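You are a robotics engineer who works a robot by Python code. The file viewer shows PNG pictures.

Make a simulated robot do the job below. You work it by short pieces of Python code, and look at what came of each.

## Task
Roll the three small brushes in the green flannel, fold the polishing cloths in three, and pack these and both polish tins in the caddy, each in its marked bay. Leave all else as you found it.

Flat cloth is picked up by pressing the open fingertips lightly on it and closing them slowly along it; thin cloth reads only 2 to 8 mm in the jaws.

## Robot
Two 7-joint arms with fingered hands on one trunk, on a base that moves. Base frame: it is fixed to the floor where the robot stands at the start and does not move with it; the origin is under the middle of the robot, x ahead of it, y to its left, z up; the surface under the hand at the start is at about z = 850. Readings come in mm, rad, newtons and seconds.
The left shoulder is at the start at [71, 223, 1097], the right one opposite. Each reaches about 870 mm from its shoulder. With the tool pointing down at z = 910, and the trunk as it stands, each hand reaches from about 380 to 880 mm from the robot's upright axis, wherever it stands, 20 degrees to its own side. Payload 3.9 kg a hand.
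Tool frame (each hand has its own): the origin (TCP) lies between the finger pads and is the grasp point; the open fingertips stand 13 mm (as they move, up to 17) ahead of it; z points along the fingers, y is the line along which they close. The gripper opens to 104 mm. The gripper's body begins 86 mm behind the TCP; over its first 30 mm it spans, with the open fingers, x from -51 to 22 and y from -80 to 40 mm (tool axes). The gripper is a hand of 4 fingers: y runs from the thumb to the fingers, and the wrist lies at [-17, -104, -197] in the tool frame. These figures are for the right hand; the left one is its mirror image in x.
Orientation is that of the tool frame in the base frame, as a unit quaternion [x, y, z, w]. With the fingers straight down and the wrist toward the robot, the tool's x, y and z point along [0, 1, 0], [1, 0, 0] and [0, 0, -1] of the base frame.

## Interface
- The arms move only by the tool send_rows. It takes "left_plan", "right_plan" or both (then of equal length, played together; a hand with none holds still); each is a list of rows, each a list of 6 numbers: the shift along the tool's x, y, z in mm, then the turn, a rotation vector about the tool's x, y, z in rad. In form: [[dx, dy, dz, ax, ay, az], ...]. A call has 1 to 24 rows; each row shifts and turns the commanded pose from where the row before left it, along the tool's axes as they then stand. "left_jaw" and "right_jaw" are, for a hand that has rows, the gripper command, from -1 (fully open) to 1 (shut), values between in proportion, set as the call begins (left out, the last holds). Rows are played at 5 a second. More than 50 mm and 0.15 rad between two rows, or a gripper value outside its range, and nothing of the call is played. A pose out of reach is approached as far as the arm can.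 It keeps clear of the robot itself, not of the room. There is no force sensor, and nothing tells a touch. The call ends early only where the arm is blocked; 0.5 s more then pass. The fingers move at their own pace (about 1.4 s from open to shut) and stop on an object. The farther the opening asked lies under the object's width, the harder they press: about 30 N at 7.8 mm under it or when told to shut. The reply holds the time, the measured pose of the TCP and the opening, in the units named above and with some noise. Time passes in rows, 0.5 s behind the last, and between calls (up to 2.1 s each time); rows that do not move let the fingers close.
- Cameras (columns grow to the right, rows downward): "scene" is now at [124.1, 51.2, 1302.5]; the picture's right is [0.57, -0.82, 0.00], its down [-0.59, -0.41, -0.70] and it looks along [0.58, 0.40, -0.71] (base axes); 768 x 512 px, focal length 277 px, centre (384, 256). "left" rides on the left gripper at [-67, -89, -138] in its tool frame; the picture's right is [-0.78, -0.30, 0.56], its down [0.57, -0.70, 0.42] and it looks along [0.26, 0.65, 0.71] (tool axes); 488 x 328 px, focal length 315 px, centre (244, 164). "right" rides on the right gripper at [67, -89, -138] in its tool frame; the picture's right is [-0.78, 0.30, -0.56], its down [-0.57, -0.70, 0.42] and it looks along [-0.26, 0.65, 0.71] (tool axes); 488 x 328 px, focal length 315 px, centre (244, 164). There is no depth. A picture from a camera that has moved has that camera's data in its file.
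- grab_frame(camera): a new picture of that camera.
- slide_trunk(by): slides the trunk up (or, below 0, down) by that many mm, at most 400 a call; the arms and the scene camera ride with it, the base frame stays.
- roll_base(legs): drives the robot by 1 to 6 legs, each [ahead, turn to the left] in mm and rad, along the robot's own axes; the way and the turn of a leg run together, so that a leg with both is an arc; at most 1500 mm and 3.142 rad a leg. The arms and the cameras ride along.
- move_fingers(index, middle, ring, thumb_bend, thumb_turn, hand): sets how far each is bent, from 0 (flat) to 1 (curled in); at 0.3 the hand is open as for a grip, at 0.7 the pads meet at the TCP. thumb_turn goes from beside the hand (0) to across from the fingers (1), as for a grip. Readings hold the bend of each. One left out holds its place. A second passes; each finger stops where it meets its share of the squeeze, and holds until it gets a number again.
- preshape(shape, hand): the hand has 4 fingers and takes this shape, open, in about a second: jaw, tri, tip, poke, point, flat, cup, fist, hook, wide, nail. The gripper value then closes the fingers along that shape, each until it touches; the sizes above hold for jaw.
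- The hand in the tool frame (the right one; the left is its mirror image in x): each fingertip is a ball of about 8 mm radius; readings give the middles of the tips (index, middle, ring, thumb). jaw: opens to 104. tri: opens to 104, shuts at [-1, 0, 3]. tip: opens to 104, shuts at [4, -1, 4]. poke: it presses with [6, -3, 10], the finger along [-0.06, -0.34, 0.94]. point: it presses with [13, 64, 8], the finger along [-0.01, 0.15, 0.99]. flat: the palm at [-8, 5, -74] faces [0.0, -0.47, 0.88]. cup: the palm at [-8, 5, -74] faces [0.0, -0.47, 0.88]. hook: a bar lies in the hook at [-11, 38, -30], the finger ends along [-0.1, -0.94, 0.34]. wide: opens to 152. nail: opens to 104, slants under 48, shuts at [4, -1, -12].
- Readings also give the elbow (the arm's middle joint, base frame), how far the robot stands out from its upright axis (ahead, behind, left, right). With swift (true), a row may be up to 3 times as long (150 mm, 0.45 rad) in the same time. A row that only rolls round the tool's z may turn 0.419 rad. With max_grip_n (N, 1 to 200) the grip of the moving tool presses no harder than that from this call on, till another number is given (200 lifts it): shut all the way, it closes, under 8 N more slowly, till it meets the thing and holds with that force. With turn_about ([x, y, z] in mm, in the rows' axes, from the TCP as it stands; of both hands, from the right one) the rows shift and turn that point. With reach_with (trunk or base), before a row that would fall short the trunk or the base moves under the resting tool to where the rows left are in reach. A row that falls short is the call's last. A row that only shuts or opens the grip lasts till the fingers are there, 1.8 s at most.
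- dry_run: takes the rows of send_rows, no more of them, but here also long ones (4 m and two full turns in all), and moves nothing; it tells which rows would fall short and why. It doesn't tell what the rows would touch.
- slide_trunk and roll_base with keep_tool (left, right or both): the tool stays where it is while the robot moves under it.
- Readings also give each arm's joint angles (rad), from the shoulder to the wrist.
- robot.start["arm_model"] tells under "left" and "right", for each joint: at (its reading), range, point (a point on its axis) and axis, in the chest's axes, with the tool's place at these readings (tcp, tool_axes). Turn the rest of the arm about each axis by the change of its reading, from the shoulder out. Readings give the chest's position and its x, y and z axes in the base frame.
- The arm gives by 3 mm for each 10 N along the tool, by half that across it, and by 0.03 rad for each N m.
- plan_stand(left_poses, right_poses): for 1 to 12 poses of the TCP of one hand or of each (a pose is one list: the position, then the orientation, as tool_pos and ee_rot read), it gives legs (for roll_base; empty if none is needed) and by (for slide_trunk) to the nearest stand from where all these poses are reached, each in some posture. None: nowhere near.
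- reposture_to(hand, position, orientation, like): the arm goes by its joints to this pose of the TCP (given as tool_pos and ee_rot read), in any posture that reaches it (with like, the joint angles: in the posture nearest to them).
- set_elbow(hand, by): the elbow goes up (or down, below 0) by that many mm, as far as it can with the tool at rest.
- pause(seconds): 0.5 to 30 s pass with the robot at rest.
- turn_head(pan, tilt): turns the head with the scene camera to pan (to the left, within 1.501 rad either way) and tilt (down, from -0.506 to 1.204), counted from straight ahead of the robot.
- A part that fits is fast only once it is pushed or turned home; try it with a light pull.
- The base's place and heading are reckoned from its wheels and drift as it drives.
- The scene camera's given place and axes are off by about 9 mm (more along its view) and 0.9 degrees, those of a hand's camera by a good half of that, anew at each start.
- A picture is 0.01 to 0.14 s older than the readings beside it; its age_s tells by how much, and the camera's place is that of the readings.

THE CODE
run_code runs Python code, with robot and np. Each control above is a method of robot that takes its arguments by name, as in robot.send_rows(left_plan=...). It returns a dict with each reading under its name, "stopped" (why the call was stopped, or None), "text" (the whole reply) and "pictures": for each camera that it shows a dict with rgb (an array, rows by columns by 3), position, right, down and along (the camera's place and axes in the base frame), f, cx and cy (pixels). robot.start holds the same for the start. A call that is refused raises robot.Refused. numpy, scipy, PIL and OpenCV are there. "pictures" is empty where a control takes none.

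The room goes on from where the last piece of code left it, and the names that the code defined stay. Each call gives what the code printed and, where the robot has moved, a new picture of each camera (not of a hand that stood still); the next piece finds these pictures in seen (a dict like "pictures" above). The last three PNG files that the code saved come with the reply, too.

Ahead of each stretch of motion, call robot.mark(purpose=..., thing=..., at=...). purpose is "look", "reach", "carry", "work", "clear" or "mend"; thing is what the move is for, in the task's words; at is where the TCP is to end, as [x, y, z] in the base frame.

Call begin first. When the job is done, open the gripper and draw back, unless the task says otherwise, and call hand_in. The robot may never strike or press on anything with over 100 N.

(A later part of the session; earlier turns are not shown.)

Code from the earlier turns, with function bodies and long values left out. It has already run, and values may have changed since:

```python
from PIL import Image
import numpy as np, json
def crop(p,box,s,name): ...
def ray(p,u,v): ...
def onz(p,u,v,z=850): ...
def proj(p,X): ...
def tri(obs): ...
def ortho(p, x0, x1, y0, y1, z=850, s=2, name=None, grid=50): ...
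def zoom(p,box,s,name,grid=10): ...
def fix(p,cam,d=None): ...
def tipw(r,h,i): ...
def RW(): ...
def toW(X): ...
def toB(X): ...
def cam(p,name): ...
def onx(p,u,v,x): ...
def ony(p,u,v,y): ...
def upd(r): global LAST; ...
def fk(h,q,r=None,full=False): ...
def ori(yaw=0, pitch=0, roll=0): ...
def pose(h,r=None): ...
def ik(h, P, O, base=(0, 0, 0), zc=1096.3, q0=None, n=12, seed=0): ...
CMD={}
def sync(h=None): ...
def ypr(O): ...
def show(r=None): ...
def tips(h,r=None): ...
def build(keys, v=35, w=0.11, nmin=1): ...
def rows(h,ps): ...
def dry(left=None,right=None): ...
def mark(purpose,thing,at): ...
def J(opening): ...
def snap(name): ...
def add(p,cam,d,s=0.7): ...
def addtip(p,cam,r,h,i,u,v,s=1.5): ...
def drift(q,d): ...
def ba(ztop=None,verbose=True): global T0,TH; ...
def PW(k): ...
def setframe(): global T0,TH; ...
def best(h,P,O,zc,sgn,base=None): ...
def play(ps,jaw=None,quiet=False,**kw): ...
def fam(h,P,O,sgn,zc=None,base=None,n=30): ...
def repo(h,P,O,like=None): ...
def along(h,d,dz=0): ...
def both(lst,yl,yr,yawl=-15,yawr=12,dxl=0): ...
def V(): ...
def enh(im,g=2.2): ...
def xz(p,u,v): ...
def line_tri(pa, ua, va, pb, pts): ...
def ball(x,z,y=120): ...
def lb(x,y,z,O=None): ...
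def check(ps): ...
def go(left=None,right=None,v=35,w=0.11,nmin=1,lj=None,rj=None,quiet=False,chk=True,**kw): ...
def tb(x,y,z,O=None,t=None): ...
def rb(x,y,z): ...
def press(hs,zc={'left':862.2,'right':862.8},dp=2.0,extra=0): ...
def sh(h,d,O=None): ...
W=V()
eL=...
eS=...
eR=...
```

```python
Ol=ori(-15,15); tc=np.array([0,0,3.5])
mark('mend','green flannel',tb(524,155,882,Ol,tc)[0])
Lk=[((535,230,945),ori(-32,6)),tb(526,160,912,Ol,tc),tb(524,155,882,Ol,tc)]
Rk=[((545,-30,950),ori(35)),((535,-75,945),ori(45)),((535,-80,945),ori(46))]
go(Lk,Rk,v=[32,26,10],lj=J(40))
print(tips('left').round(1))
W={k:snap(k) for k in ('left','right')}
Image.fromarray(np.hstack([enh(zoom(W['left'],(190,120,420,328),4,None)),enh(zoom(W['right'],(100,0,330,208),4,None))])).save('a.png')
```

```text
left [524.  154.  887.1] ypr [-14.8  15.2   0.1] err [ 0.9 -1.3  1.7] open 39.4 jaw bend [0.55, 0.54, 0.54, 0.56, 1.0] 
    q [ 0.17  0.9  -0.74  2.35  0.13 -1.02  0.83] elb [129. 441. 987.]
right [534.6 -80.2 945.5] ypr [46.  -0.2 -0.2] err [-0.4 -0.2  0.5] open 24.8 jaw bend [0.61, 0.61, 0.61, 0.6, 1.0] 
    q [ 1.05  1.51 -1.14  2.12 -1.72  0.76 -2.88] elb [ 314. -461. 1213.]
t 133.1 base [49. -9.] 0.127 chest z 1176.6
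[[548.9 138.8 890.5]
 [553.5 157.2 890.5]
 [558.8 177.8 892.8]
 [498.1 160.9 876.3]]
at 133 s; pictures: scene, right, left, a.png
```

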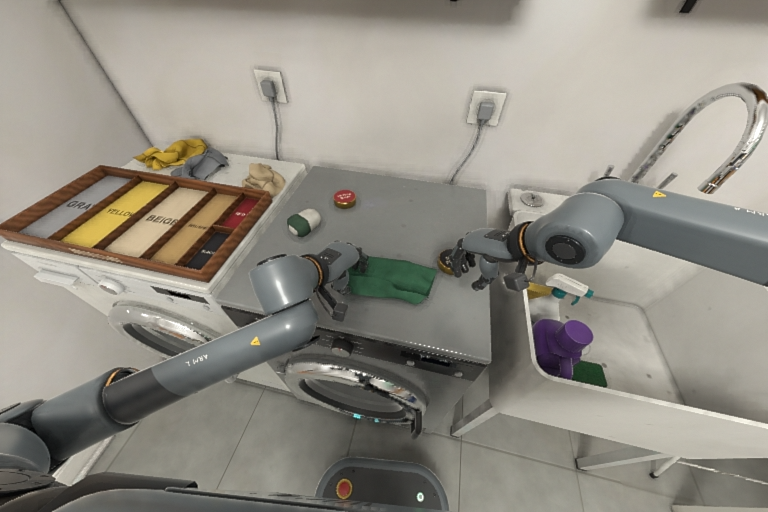

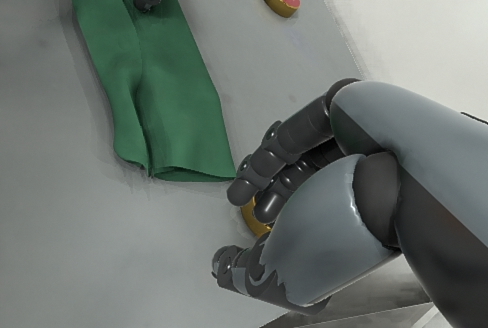

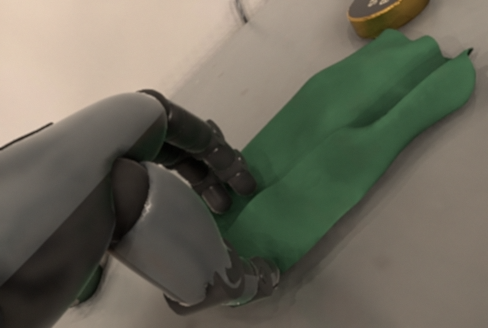

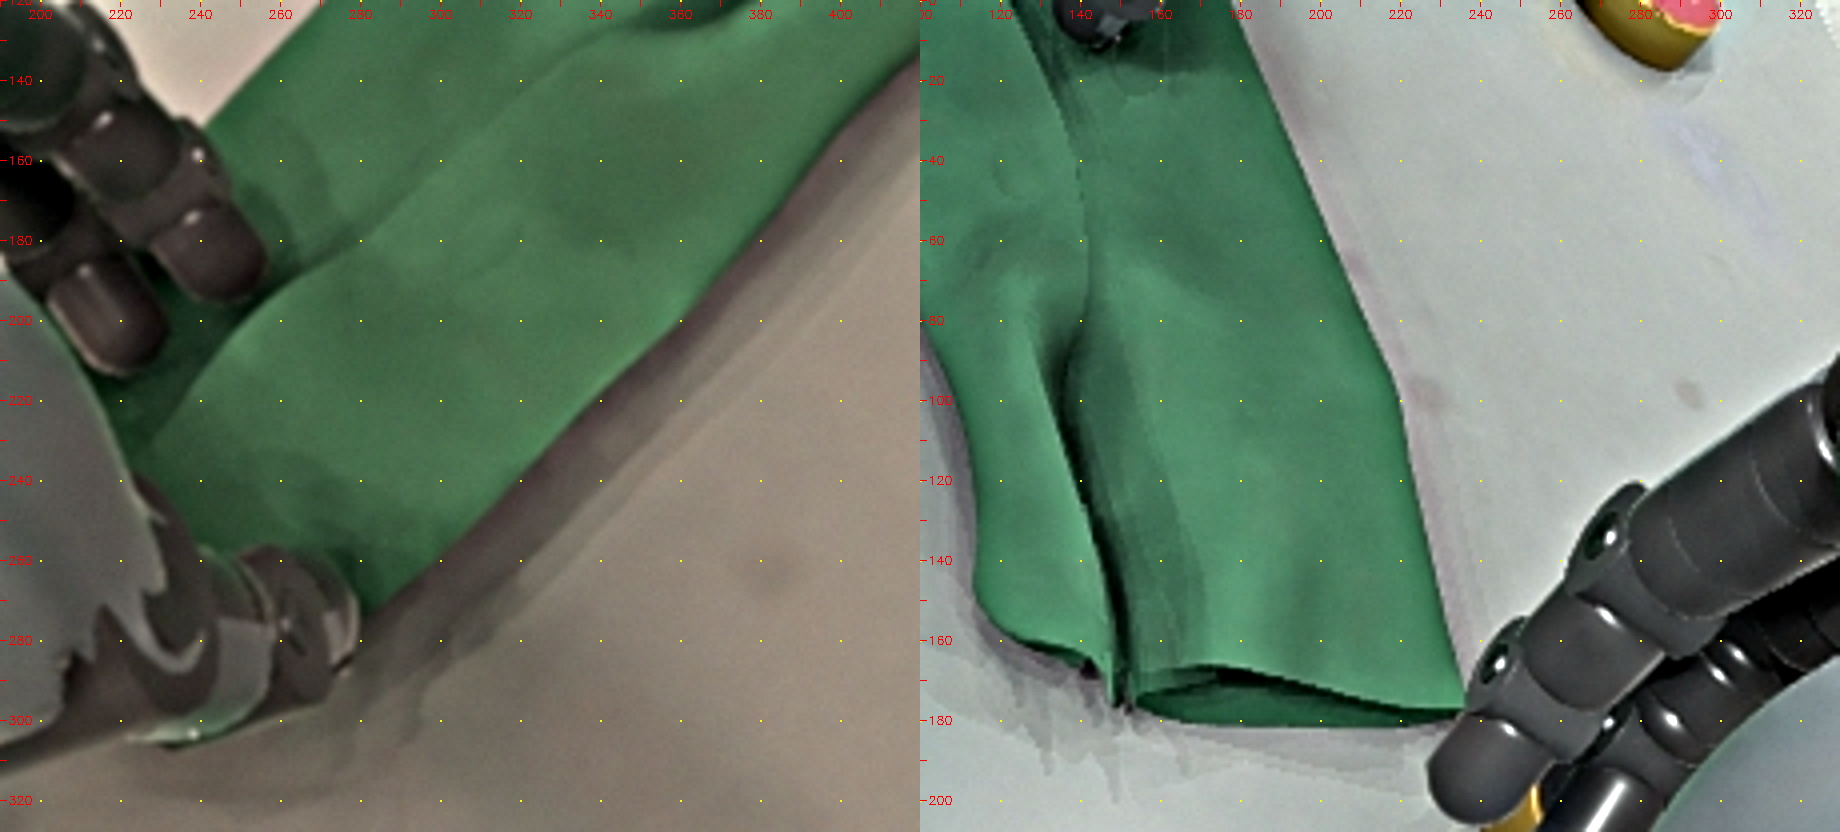

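```python
go([sh('left',(-2,0,-5))],v=5,quiet=True); print(tips('left').round(1))
go([sh('left',(-3,0,-2))],v=1,lj=1,max_grip_n=7.5,quiet=True)
go([CMD['left']],lj=1,max_grip_n=10); print(tips('left').round(1))
pa=snap('left')
go([((500,152,895),Ol),((482,150,888),Ol)],v=8)
W={k:snap(k) for k in ('left','right')}
Image.fromarray(np.hstack([enh(zoom(pa,(190,120,420,328),3,None)),enh(zoom(W['left'],(190,40,488,328),3,None))[:624],])).save('a.png')
Image.fromarray(enh(zoom(W['right'],(40,0,270,208),4,None))).save('b.png')
```

```text
[[546.4 140.8 885.1]
 [550.9 159.3 885.1]
 [556.3 179.9 887.4]
 [495.6 163.  870.9]]
left [520.  156.4 881.1] ypr [-14.8  15.2   0.1] err [1.9 1.2 2.7] open 0.0 jaw bend [0.7, 0.71, 0.72, 0.7, 1.0] 
    q [ 0.14  0.9  -0.75  2.35  0.1  -1.01  0.84] elb [122. 444. 986.]
right [534.4 -80.3 945.6] ypr [46.  -0.2 -0.2] err [-0.6 -0.3  0.6] open 24.8 jaw bend [0.61, 0.61, 0.61, 0.6, 1.0] 
    q [ 1.06  1.51 -1.14  2.12 -1.72  0.76 -2.88] elb [ 314. -461. 1213.]
t 136.7 base [49. -9.] 0.127 chest z 1177.6
[[521.9 149.2 878.3]
 [524.4 166.7 877.3]
 [527.2 184.1 881.5]
 [514.4 158.7 877.2]]
left [483.2 152.1 889.7] ypr [-14.8  15.1   0.1] err [1.2 2.1 1.7] open 0.0 jaw bend [0.7, 0.71, 0.71, 0.7, 1.0] 
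    q [ 0.06  0.95 -0.75  2.46  0.04 -1.04  0.87] elb [ 98. 450. 996.]
right [534.6 -80.1 945.5] ypr [46.  -0.2 -0.2] err [-0.4 -0.1  0.5] open 24.8 jaw bend [0.61, 0.61, 0.61, 0.6, 1.0] 
    q [ 1.06  1.51 -1.14  2.12 -1.72  0.76 -2.88] elb [ 314. -461. 1213.]
t 138.7 base [49. -9.] 0.127 chest z 1177.5
at 139 s; pictures: scene, left, a.png, b.png
```

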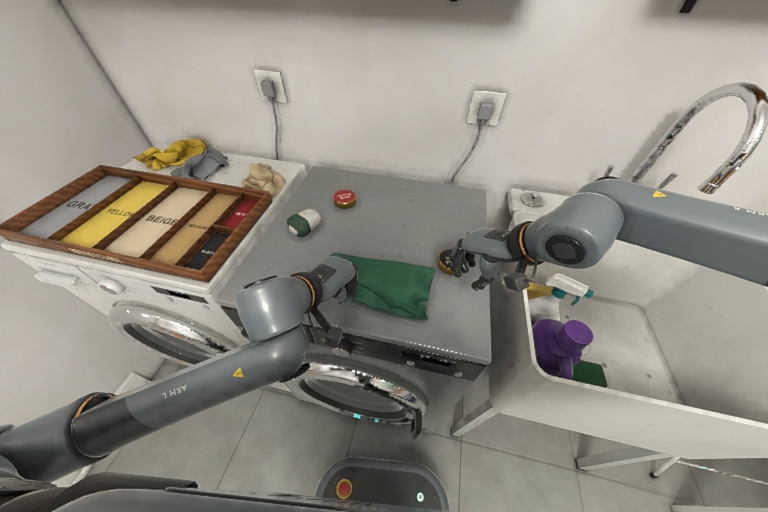

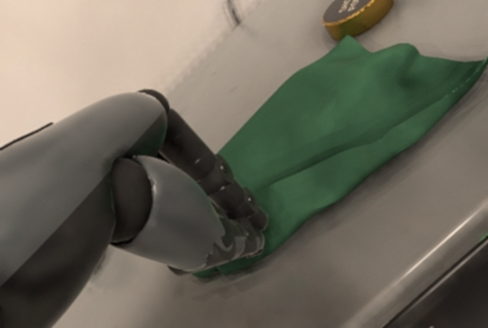

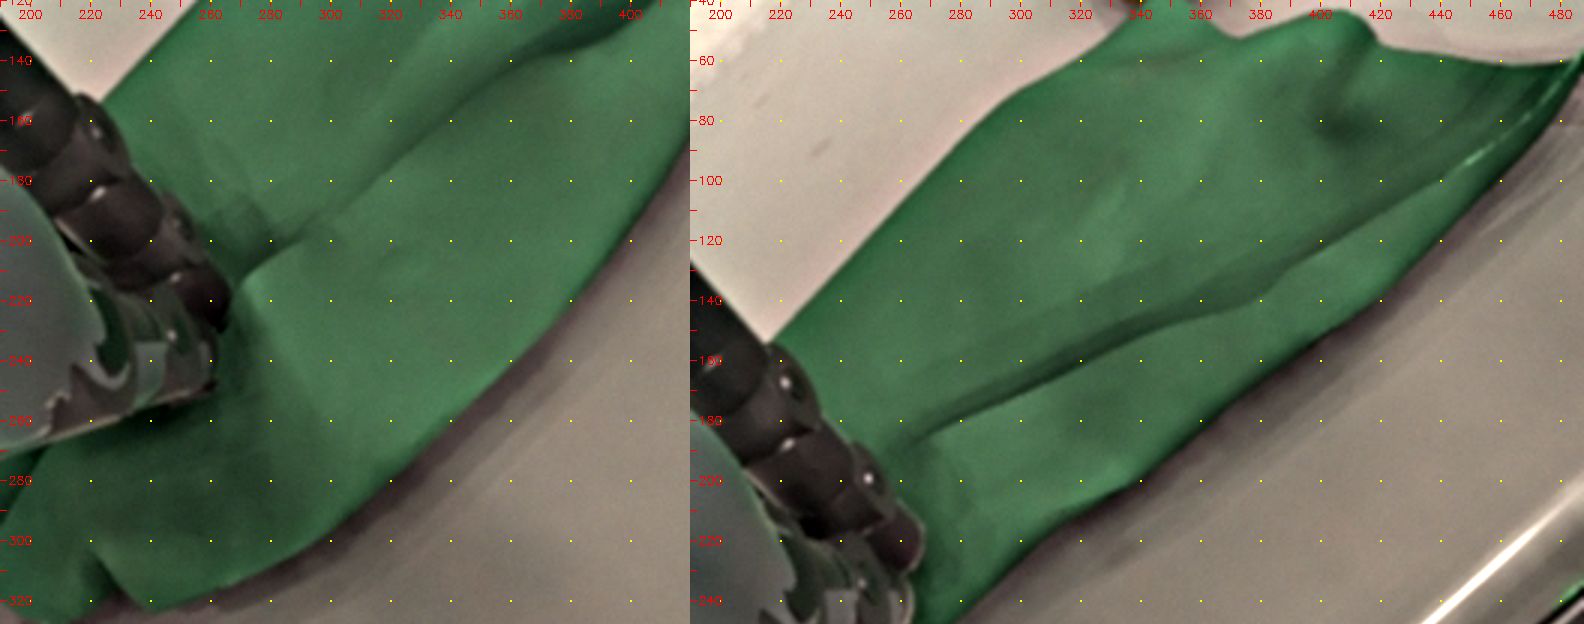

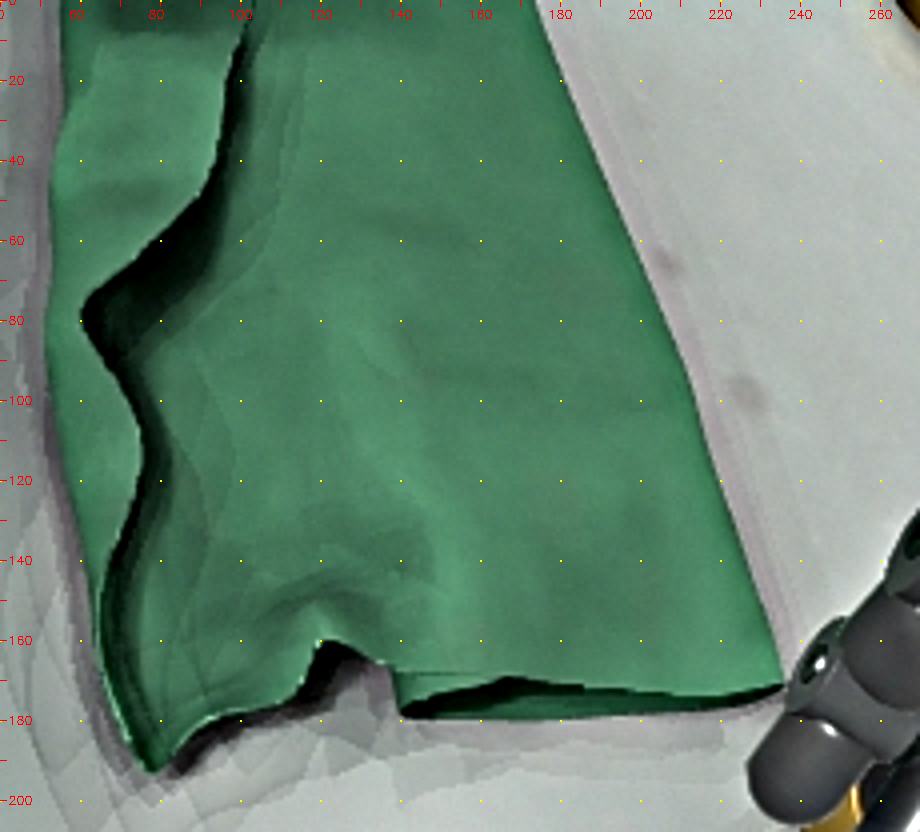

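```python
W={k:snap(k) for k in ('left','right','scene')}
Image.fromarray(np.vstack([enh(ortho(W[k],440,630,-60,270,z=857,s=3,grid=20),1.6) for k in ('left','right','scene')])).save('a.png')
Image.fromarray(enh(zoom(W['left'],(170,120,380,300),7,None),2.5)).save('b.png')
Image.fromarray(enh(zoom(W['scene'],(320,235,450,335),11,None),2.5)).save('c.png')
```

```text
at 141 s; pictures: a.png, b.png, c.png
```

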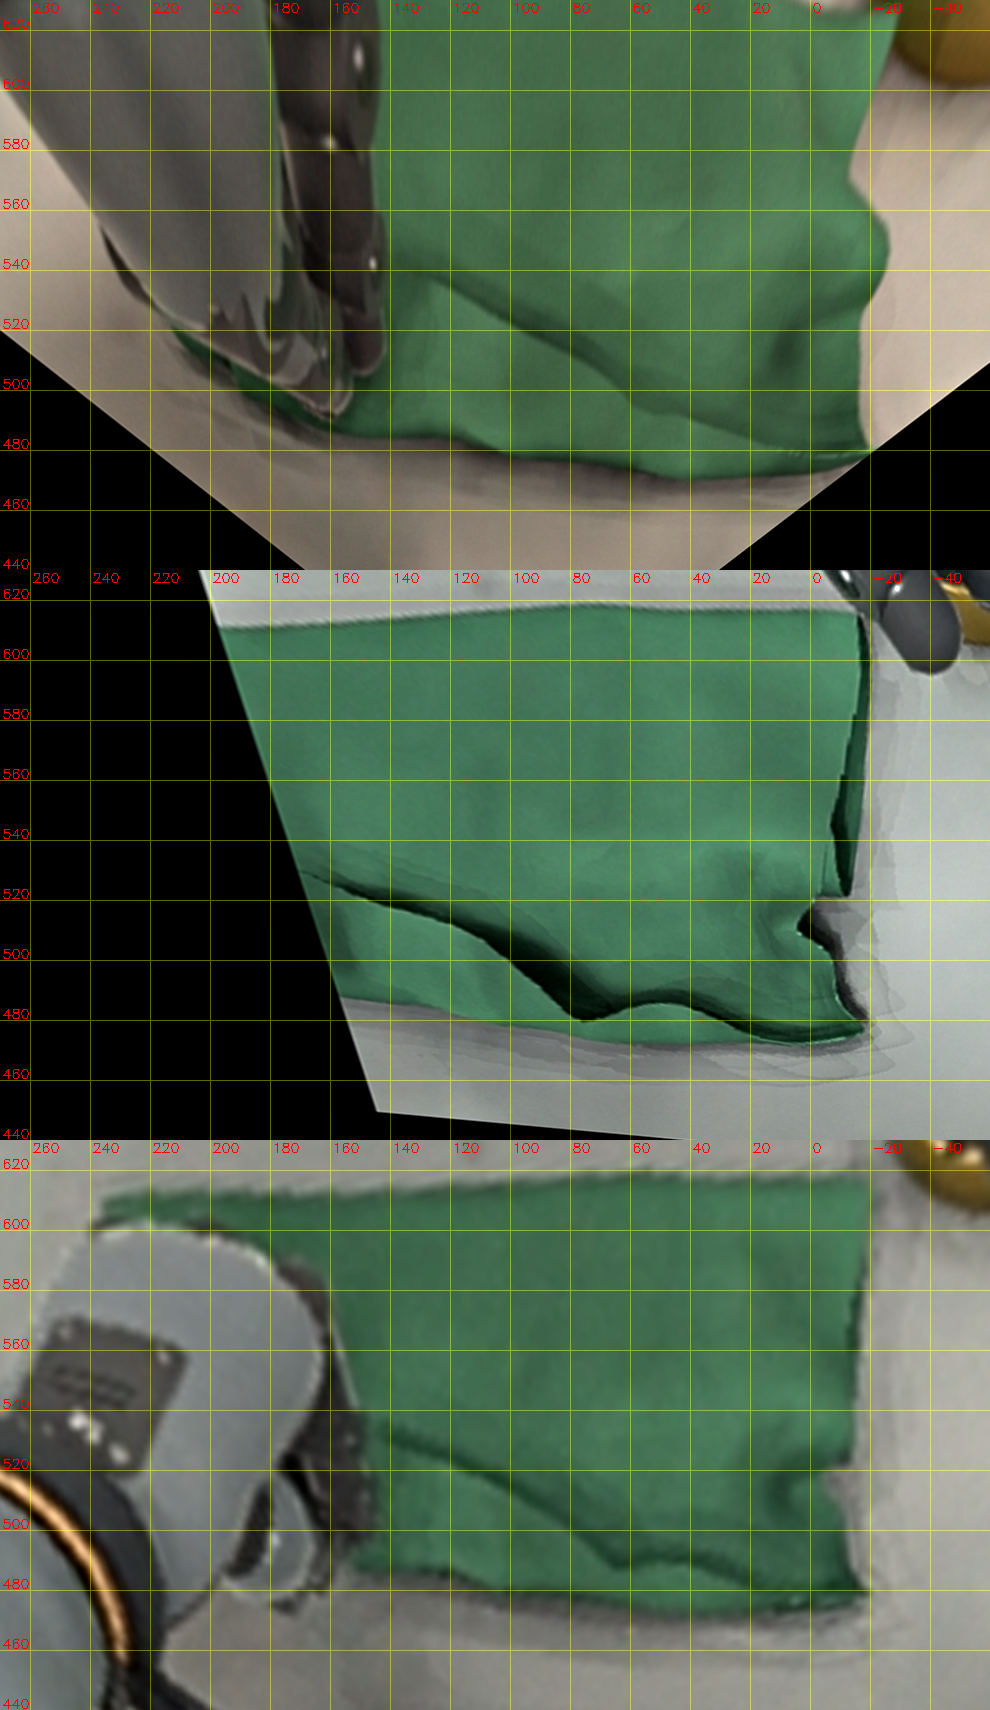

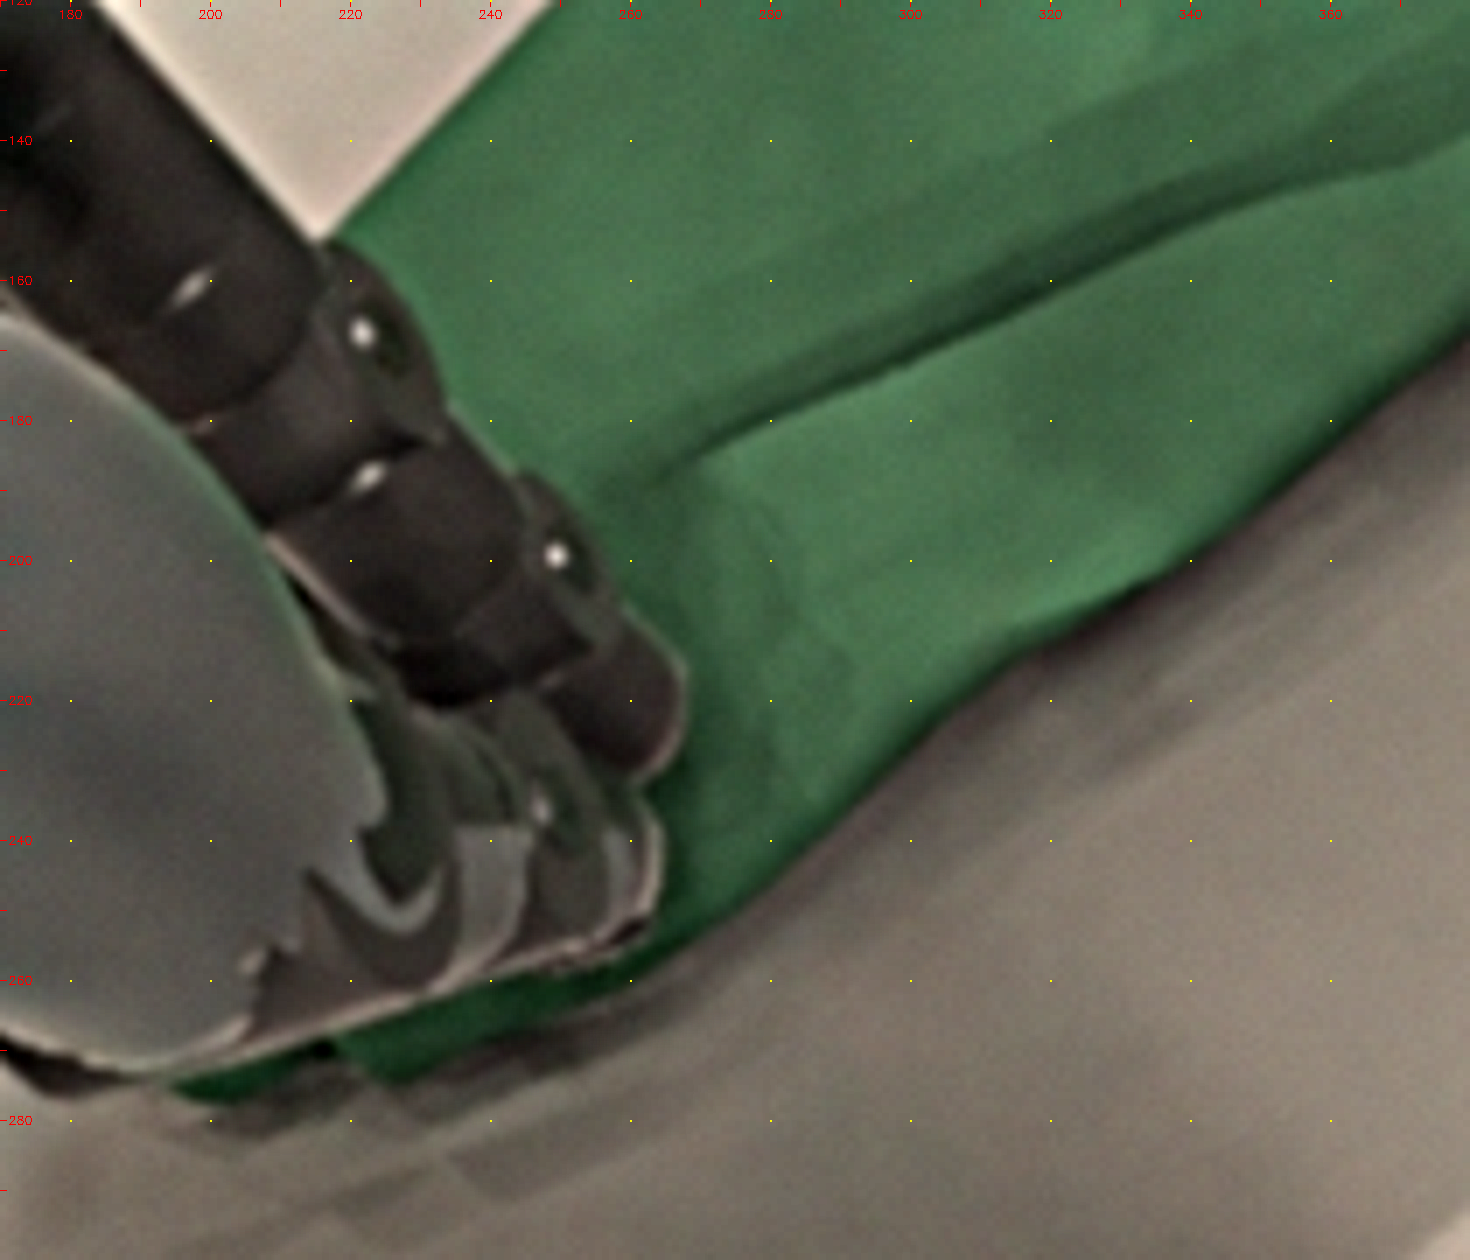

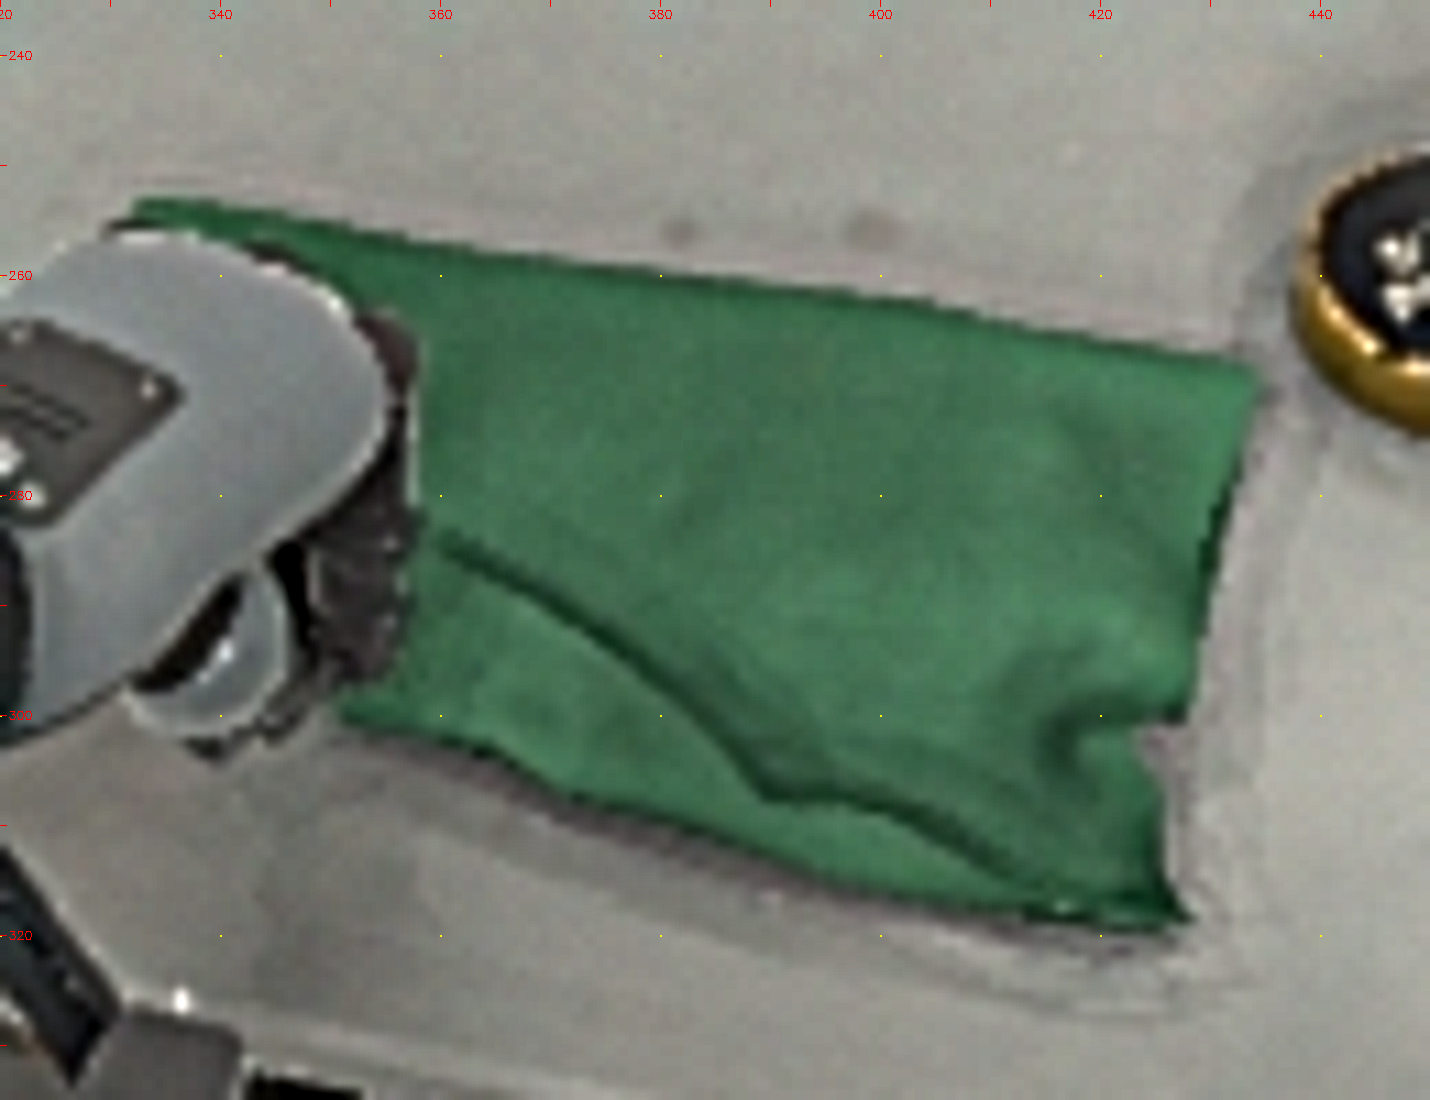

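```python
Og=ori(0)
mark('reach','green flannel',(567,103,866))
go([((510,135,915),ori(-8,8)),((564,104,912),Og),((567,103,890),Og),((567,103,866),Og)],v=[20,25,14,8],lj=J(92))
print(tips('left').round(1))
W={k:snap(k) for k in ('left','right')}
Image.fromarray(np.hstack([enh(zoom(W['left'],(190,60,440,328),3.5,None)),enh(zoom(W['right'],(30,0,280,268),3.5,None))])).save('a.png')
```

```text
left [568.5 104.2 867.4] ypr [ 0.1 -0.   0. ] err [1.5 1.2 1.4] open 91.6 jaw bend [0.35, 0.35, 0.35, 0.36, 0.98] 
    q [ 0.52  0.59 -0.88  2.06  0.24 -1.48  1.01] elb [236. 371. 971.]
right [534.6 -80.4 945.4] ypr [46.  -0.2 -0.2] err [-0.4 -0.4  0.4] open 24.8 jaw bend [0.61, 0.61, 0.61, 0.6, 1.0] 
    q [ 1.06  1.51 -1.14  2.12 -1.72  0.76 -2.88] elb [ 314. -461. 1213.]
t 143.6 base [49. -9.] 0.127 chest z 1175.6
[[617.6  92.9 861.5]
 [622.5 115.1 862.3]
 [621.1 138.8 867.6]
 [513.1 104.1 863.6]]
at 144 s; pictures: scene, left, a.png
```

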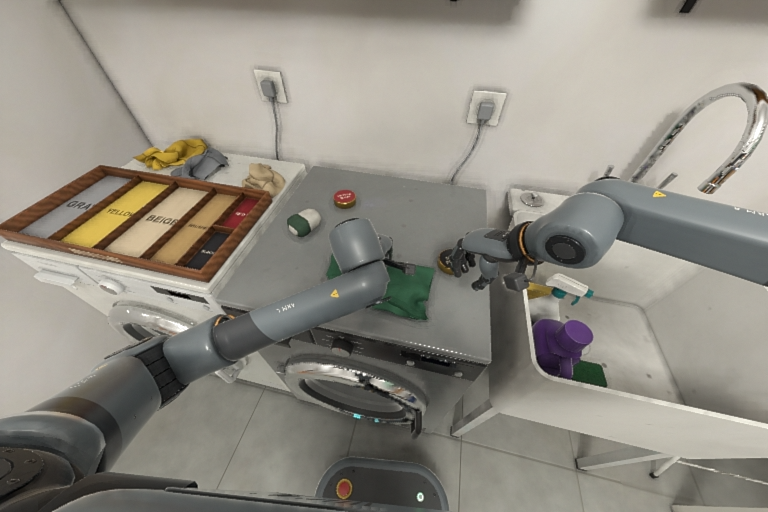

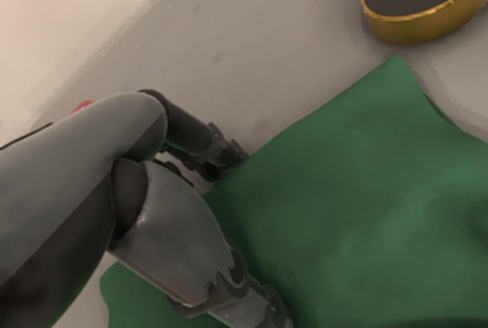

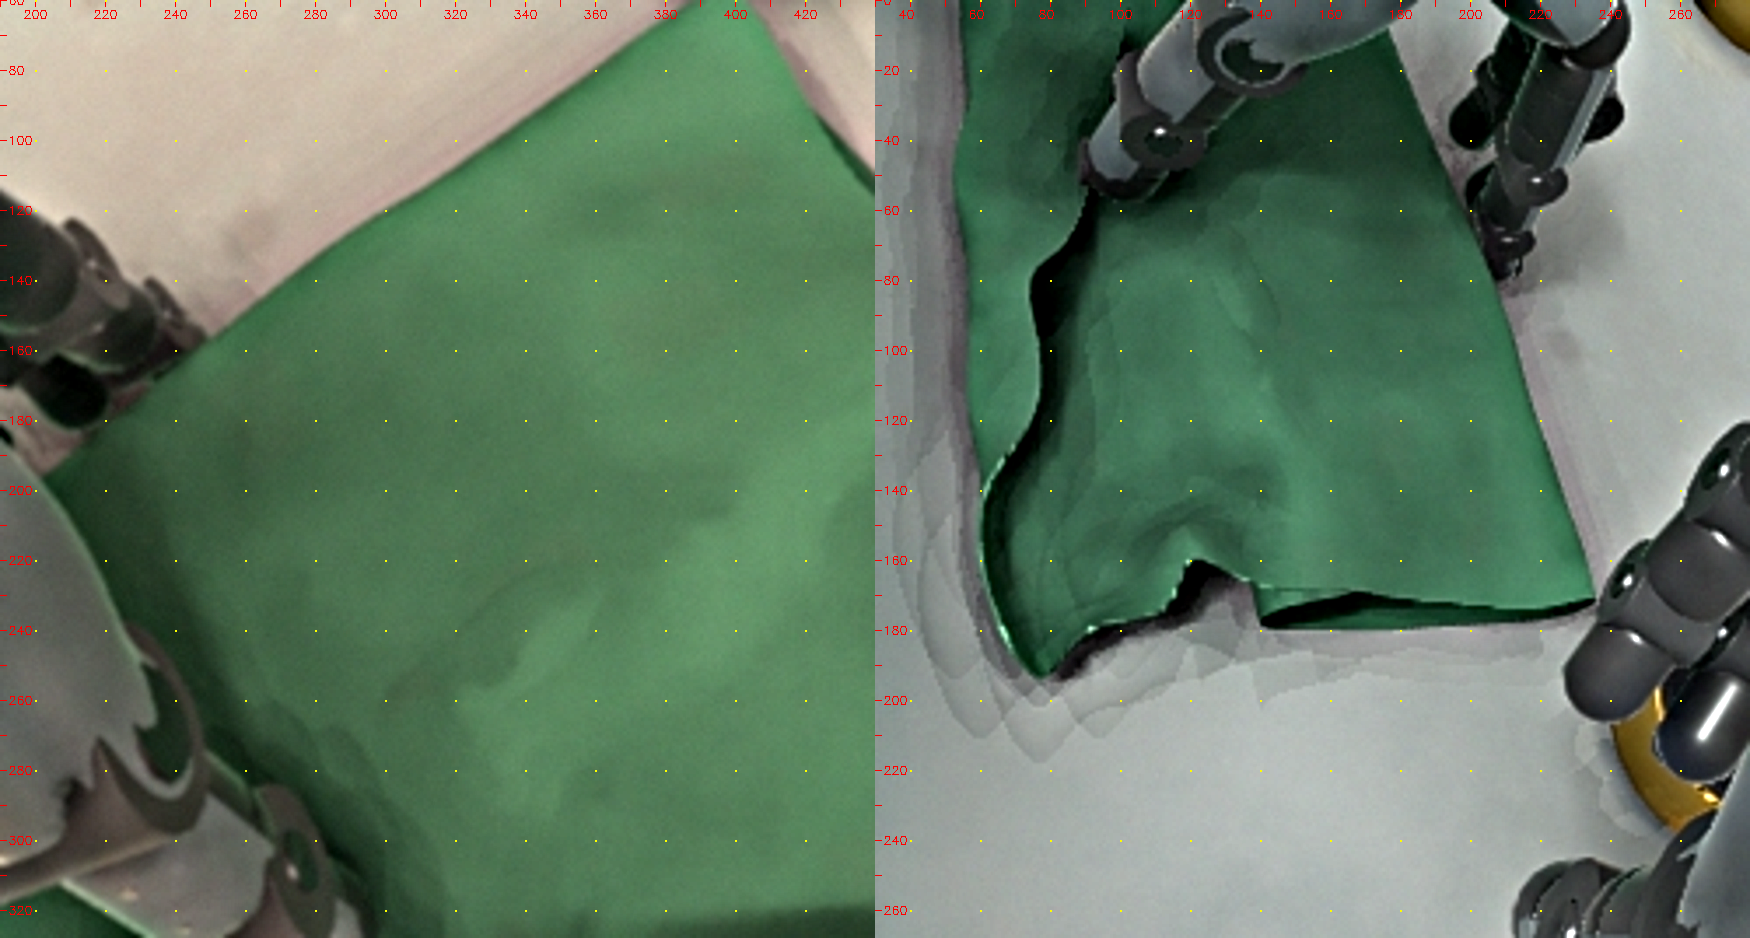

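```python
go([sh('left',(3,0,-1))],v=1,lj=1,max_grip_n=12,quiet=True)
go([CMD['left']],lj=1,max_grip_n=14); print(tips('left').round(1))
pa=snap('right')
mark('work','green flannel',(570,103,950))
go([sh('left',(0,0,25)),sh('left',(-5,0,85))],v=[8,16]); print(tips('left').round(1))
W={k:snap(k) for k in ('left','right','scene')}
Image.fromarray(np.hstack([enh(zoom(pa,(30,0,280,268),3.5,None)),enh(zoom(W['right'],(30,0,280,268),3.5,None))])).save('a.png')
Image.fromarray(enh(zoom(W['scene'],(300,205,470,335),8,None),2.5)).save('c.png')
```

```text
left [571.1 104.3 866.6] ypr [-0.1 -0.2  0. ] err [1.1 1.3 1.6] open 57.7 jaw bend [0.5, 0.5, 0.52, 0.46, 0.99] 
    q [ 0.52  0.58 -0.88  2.04  0.25 -1.47  1.01] elb [238. 368. 970.]
right [534.6 -80.2 945.5] ypr [46.  -0.2 -0.2] err [-0.4 -0.2  0.5] open 24.8 jaw bend [0.61, 0.61, 0.61, 0.6, 1.0] 
    q [ 1.06  1.51 -1.14  2.12 -1.72  0.76 -2.88] elb [ 314. -461. 1213.]
t 147.2 base [49. -9.] 0.127 chest z 1175.6
[[605.7  94.1 862.4]
 [605.  115.  862.5]
 [602.3 137.  866.9]
 [529.  104.5 864.5]]
left [566.2 105.1 949.6] ypr [-0.1 -0.1 -0.1] err [ 1.2  2.1 -0.4] open 57.7 jaw bend [0.5, 0.5, 0.52, 0.46, 0.99] 
    q [ 0.62  0.56 -0.76  2.15  0.37 -1.68  0.98] elb [270. 364. 987.]
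right [534.6 -80.1 945.5] ypr [46.  -0.2 -0.2] err [-0.4 -0.1  0.5] open 24.8 jaw bend [0.61, 0.61, 0.61, 0.6, 1.0] 
    q [ 1.06  1.51 -1.14  2.12 -1.72  0.76 -2.88] elb [ 314. -461. 1213.]
t 149.3 base [49. -9.] 0.127 chest z 1175.6
[[600.8  94.9 945.5]
 [600.  115.8 945.5]
 [596.9 137.2 948.6]
 [525.1 105.4 947.5]]
at 150 s; pictures: scene, left, a.png, c.png
```

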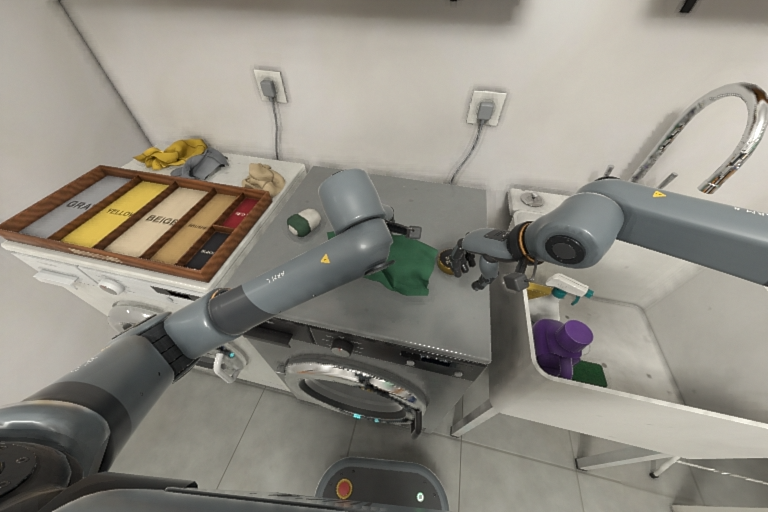

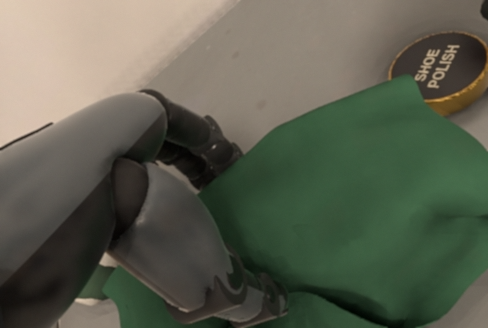

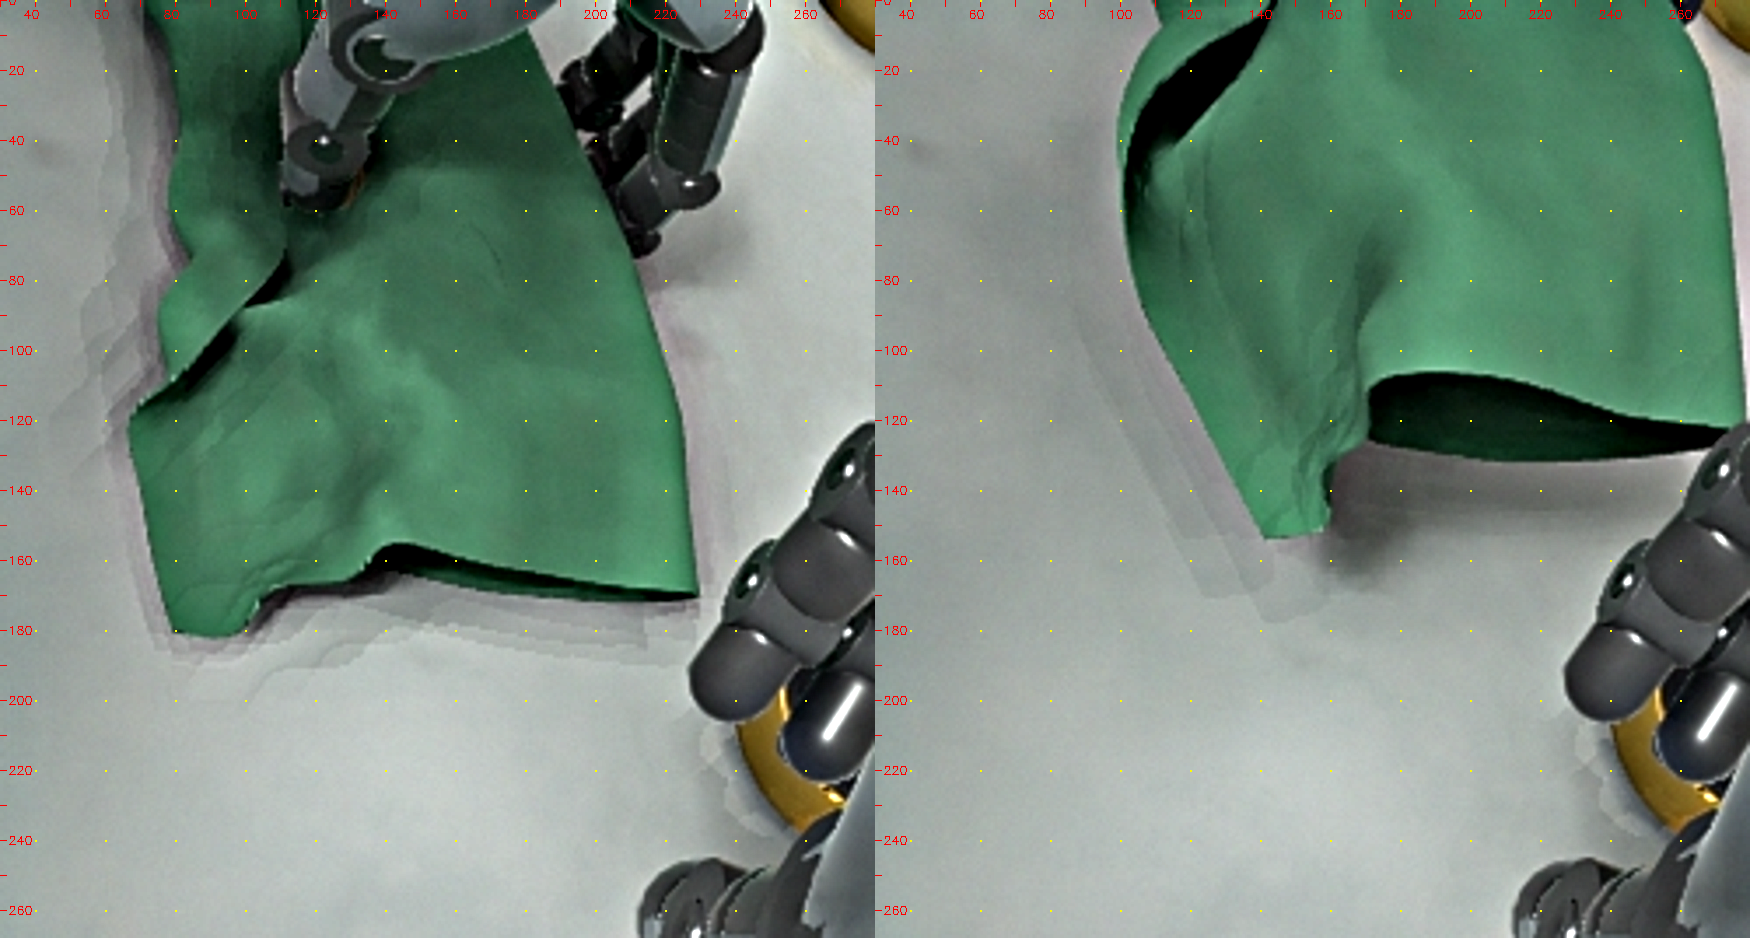

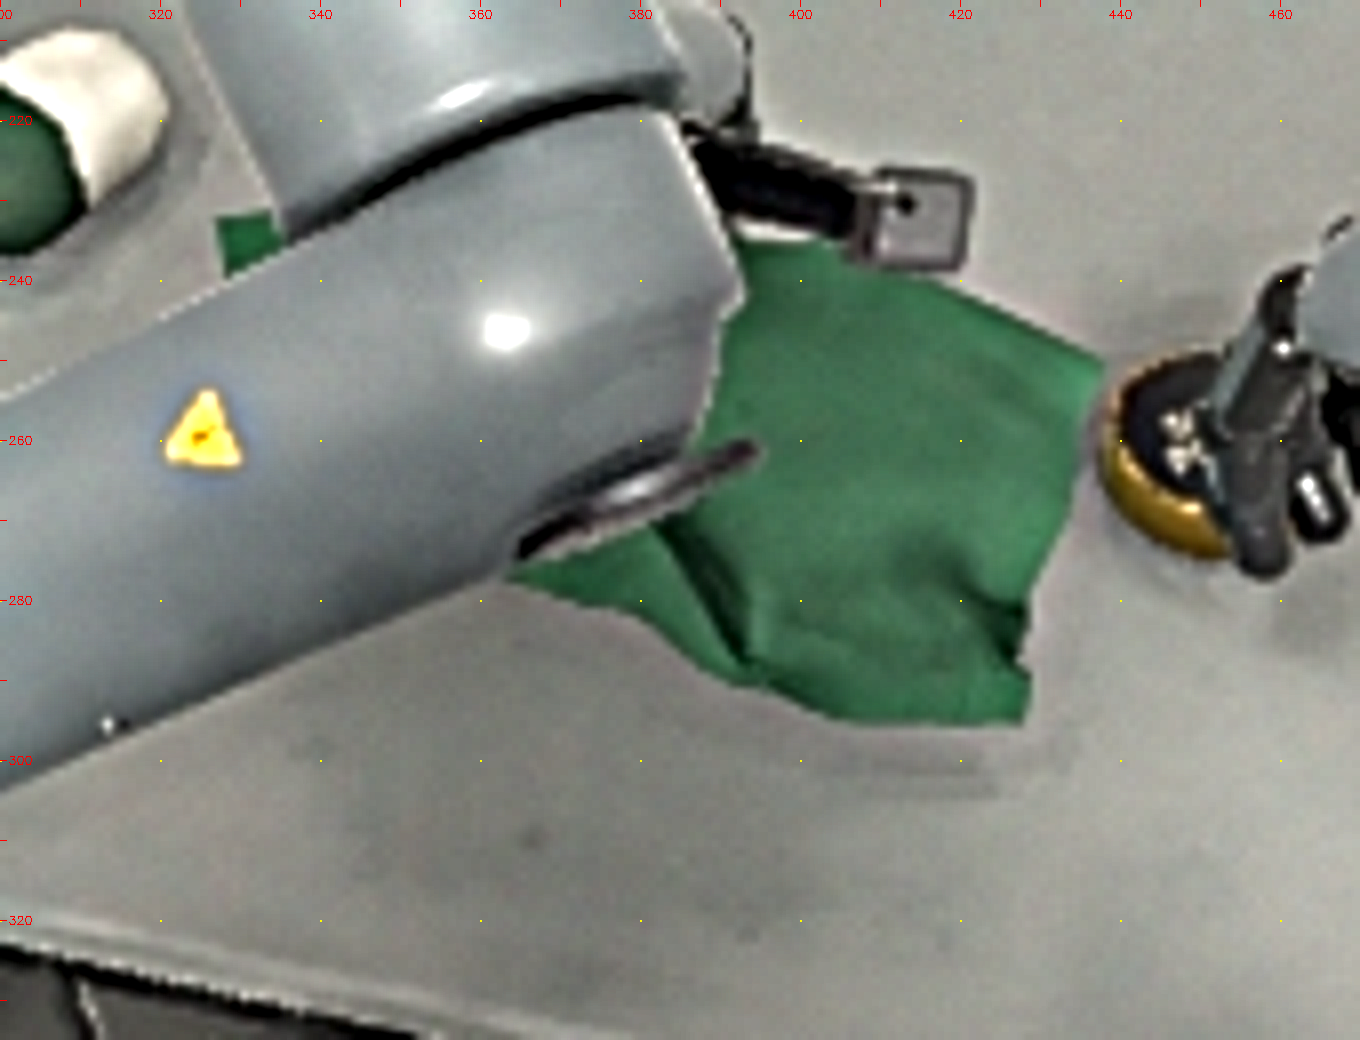

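```python
mark('mend','green flannel',(600,103,864))
go([((572,103,915),Og),((592,103,880),Og),((600,103,864),Og)],v=[14,12,7]); print(tips('left').round(1))
pa=snap('right')
go([((588,103,863.5),Og)],v=3,lj=-1,quiet=True)
go([((580,103,863.5),Og),((588,103,885),Og)],v=[5,10]); print(tips('left').round(1))
W={k:snap(k) for k in ('left','right','scene')}
Image.fromarray(np.hstack([enh(zoom(pa,(30,0,280,268),3.5,None)),enh(zoom(W['right'],(30,0,280,268),3.5,None))])).save('a.png')
```

```text
left [602.6 105.  865.7] ypr [-0.1 -0.2  0. ] err [2.6 2.  1.7] open 57.7 jaw bend [0.5, 0.5, 0.52, 0.46, 0.99] 
    q [ 0.58  0.55 -0.86  1.94  0.28 -1.44  0.98] elb [256. 359. 972.]
right [534.4 -80.3 945.6] ypr [46.  -0.2 -0.2] err [-0.6 -0.3  0.6] open 24.8 jaw bend [0.61, 0.61, 0.61, 0.6, 1.0] 
    q [ 1.06  1.51 -1.14  2.12 -1.72  0.76 -2.88] elb [ 314. -461. 1213.]
t 152.0 base [49. -9.] 0.127 chest z 1175.4
[[637.2  94.8 861.5]
 [636.4 115.7 861.6]
 [633.3 137.1 864.7]
 [561.5 105.3 863.6]]
left [589.4 103.8 886.5] ypr [ 0.1 -0.   0. ] err [1.4 0.8 1.5] open 101.6 jaw bend [0.3, 0.3, 0.3, 0.3, 0.97] 
    q [ 0.58  0.57 -0.85  2.01  0.3  -1.5   0.99] elb [256. 366. 979.]
right [534.6 -80.3 945.7] ypr [46.  -0.2 -0.2] err [-0.4 -0.3  0.7] open 24.8 jaw bend [0.61, 0.61, 0.61, 0.6, 1.0] 
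    q [ 1.06  1.51 -1.14  2.12 -1.72  0.76 -2.88] elb [ 314. -461. 1213.]
t 155.3 base [49. -9.] 0.127 chest z 1175.6
[[648.9  91.7 883.9]
 [649.7 115.2 882.6]
 [649.6 139.1 886.4]
 [529.2 103.3 885.8]]
at 155 s; pictures: scene, left, a.png
```

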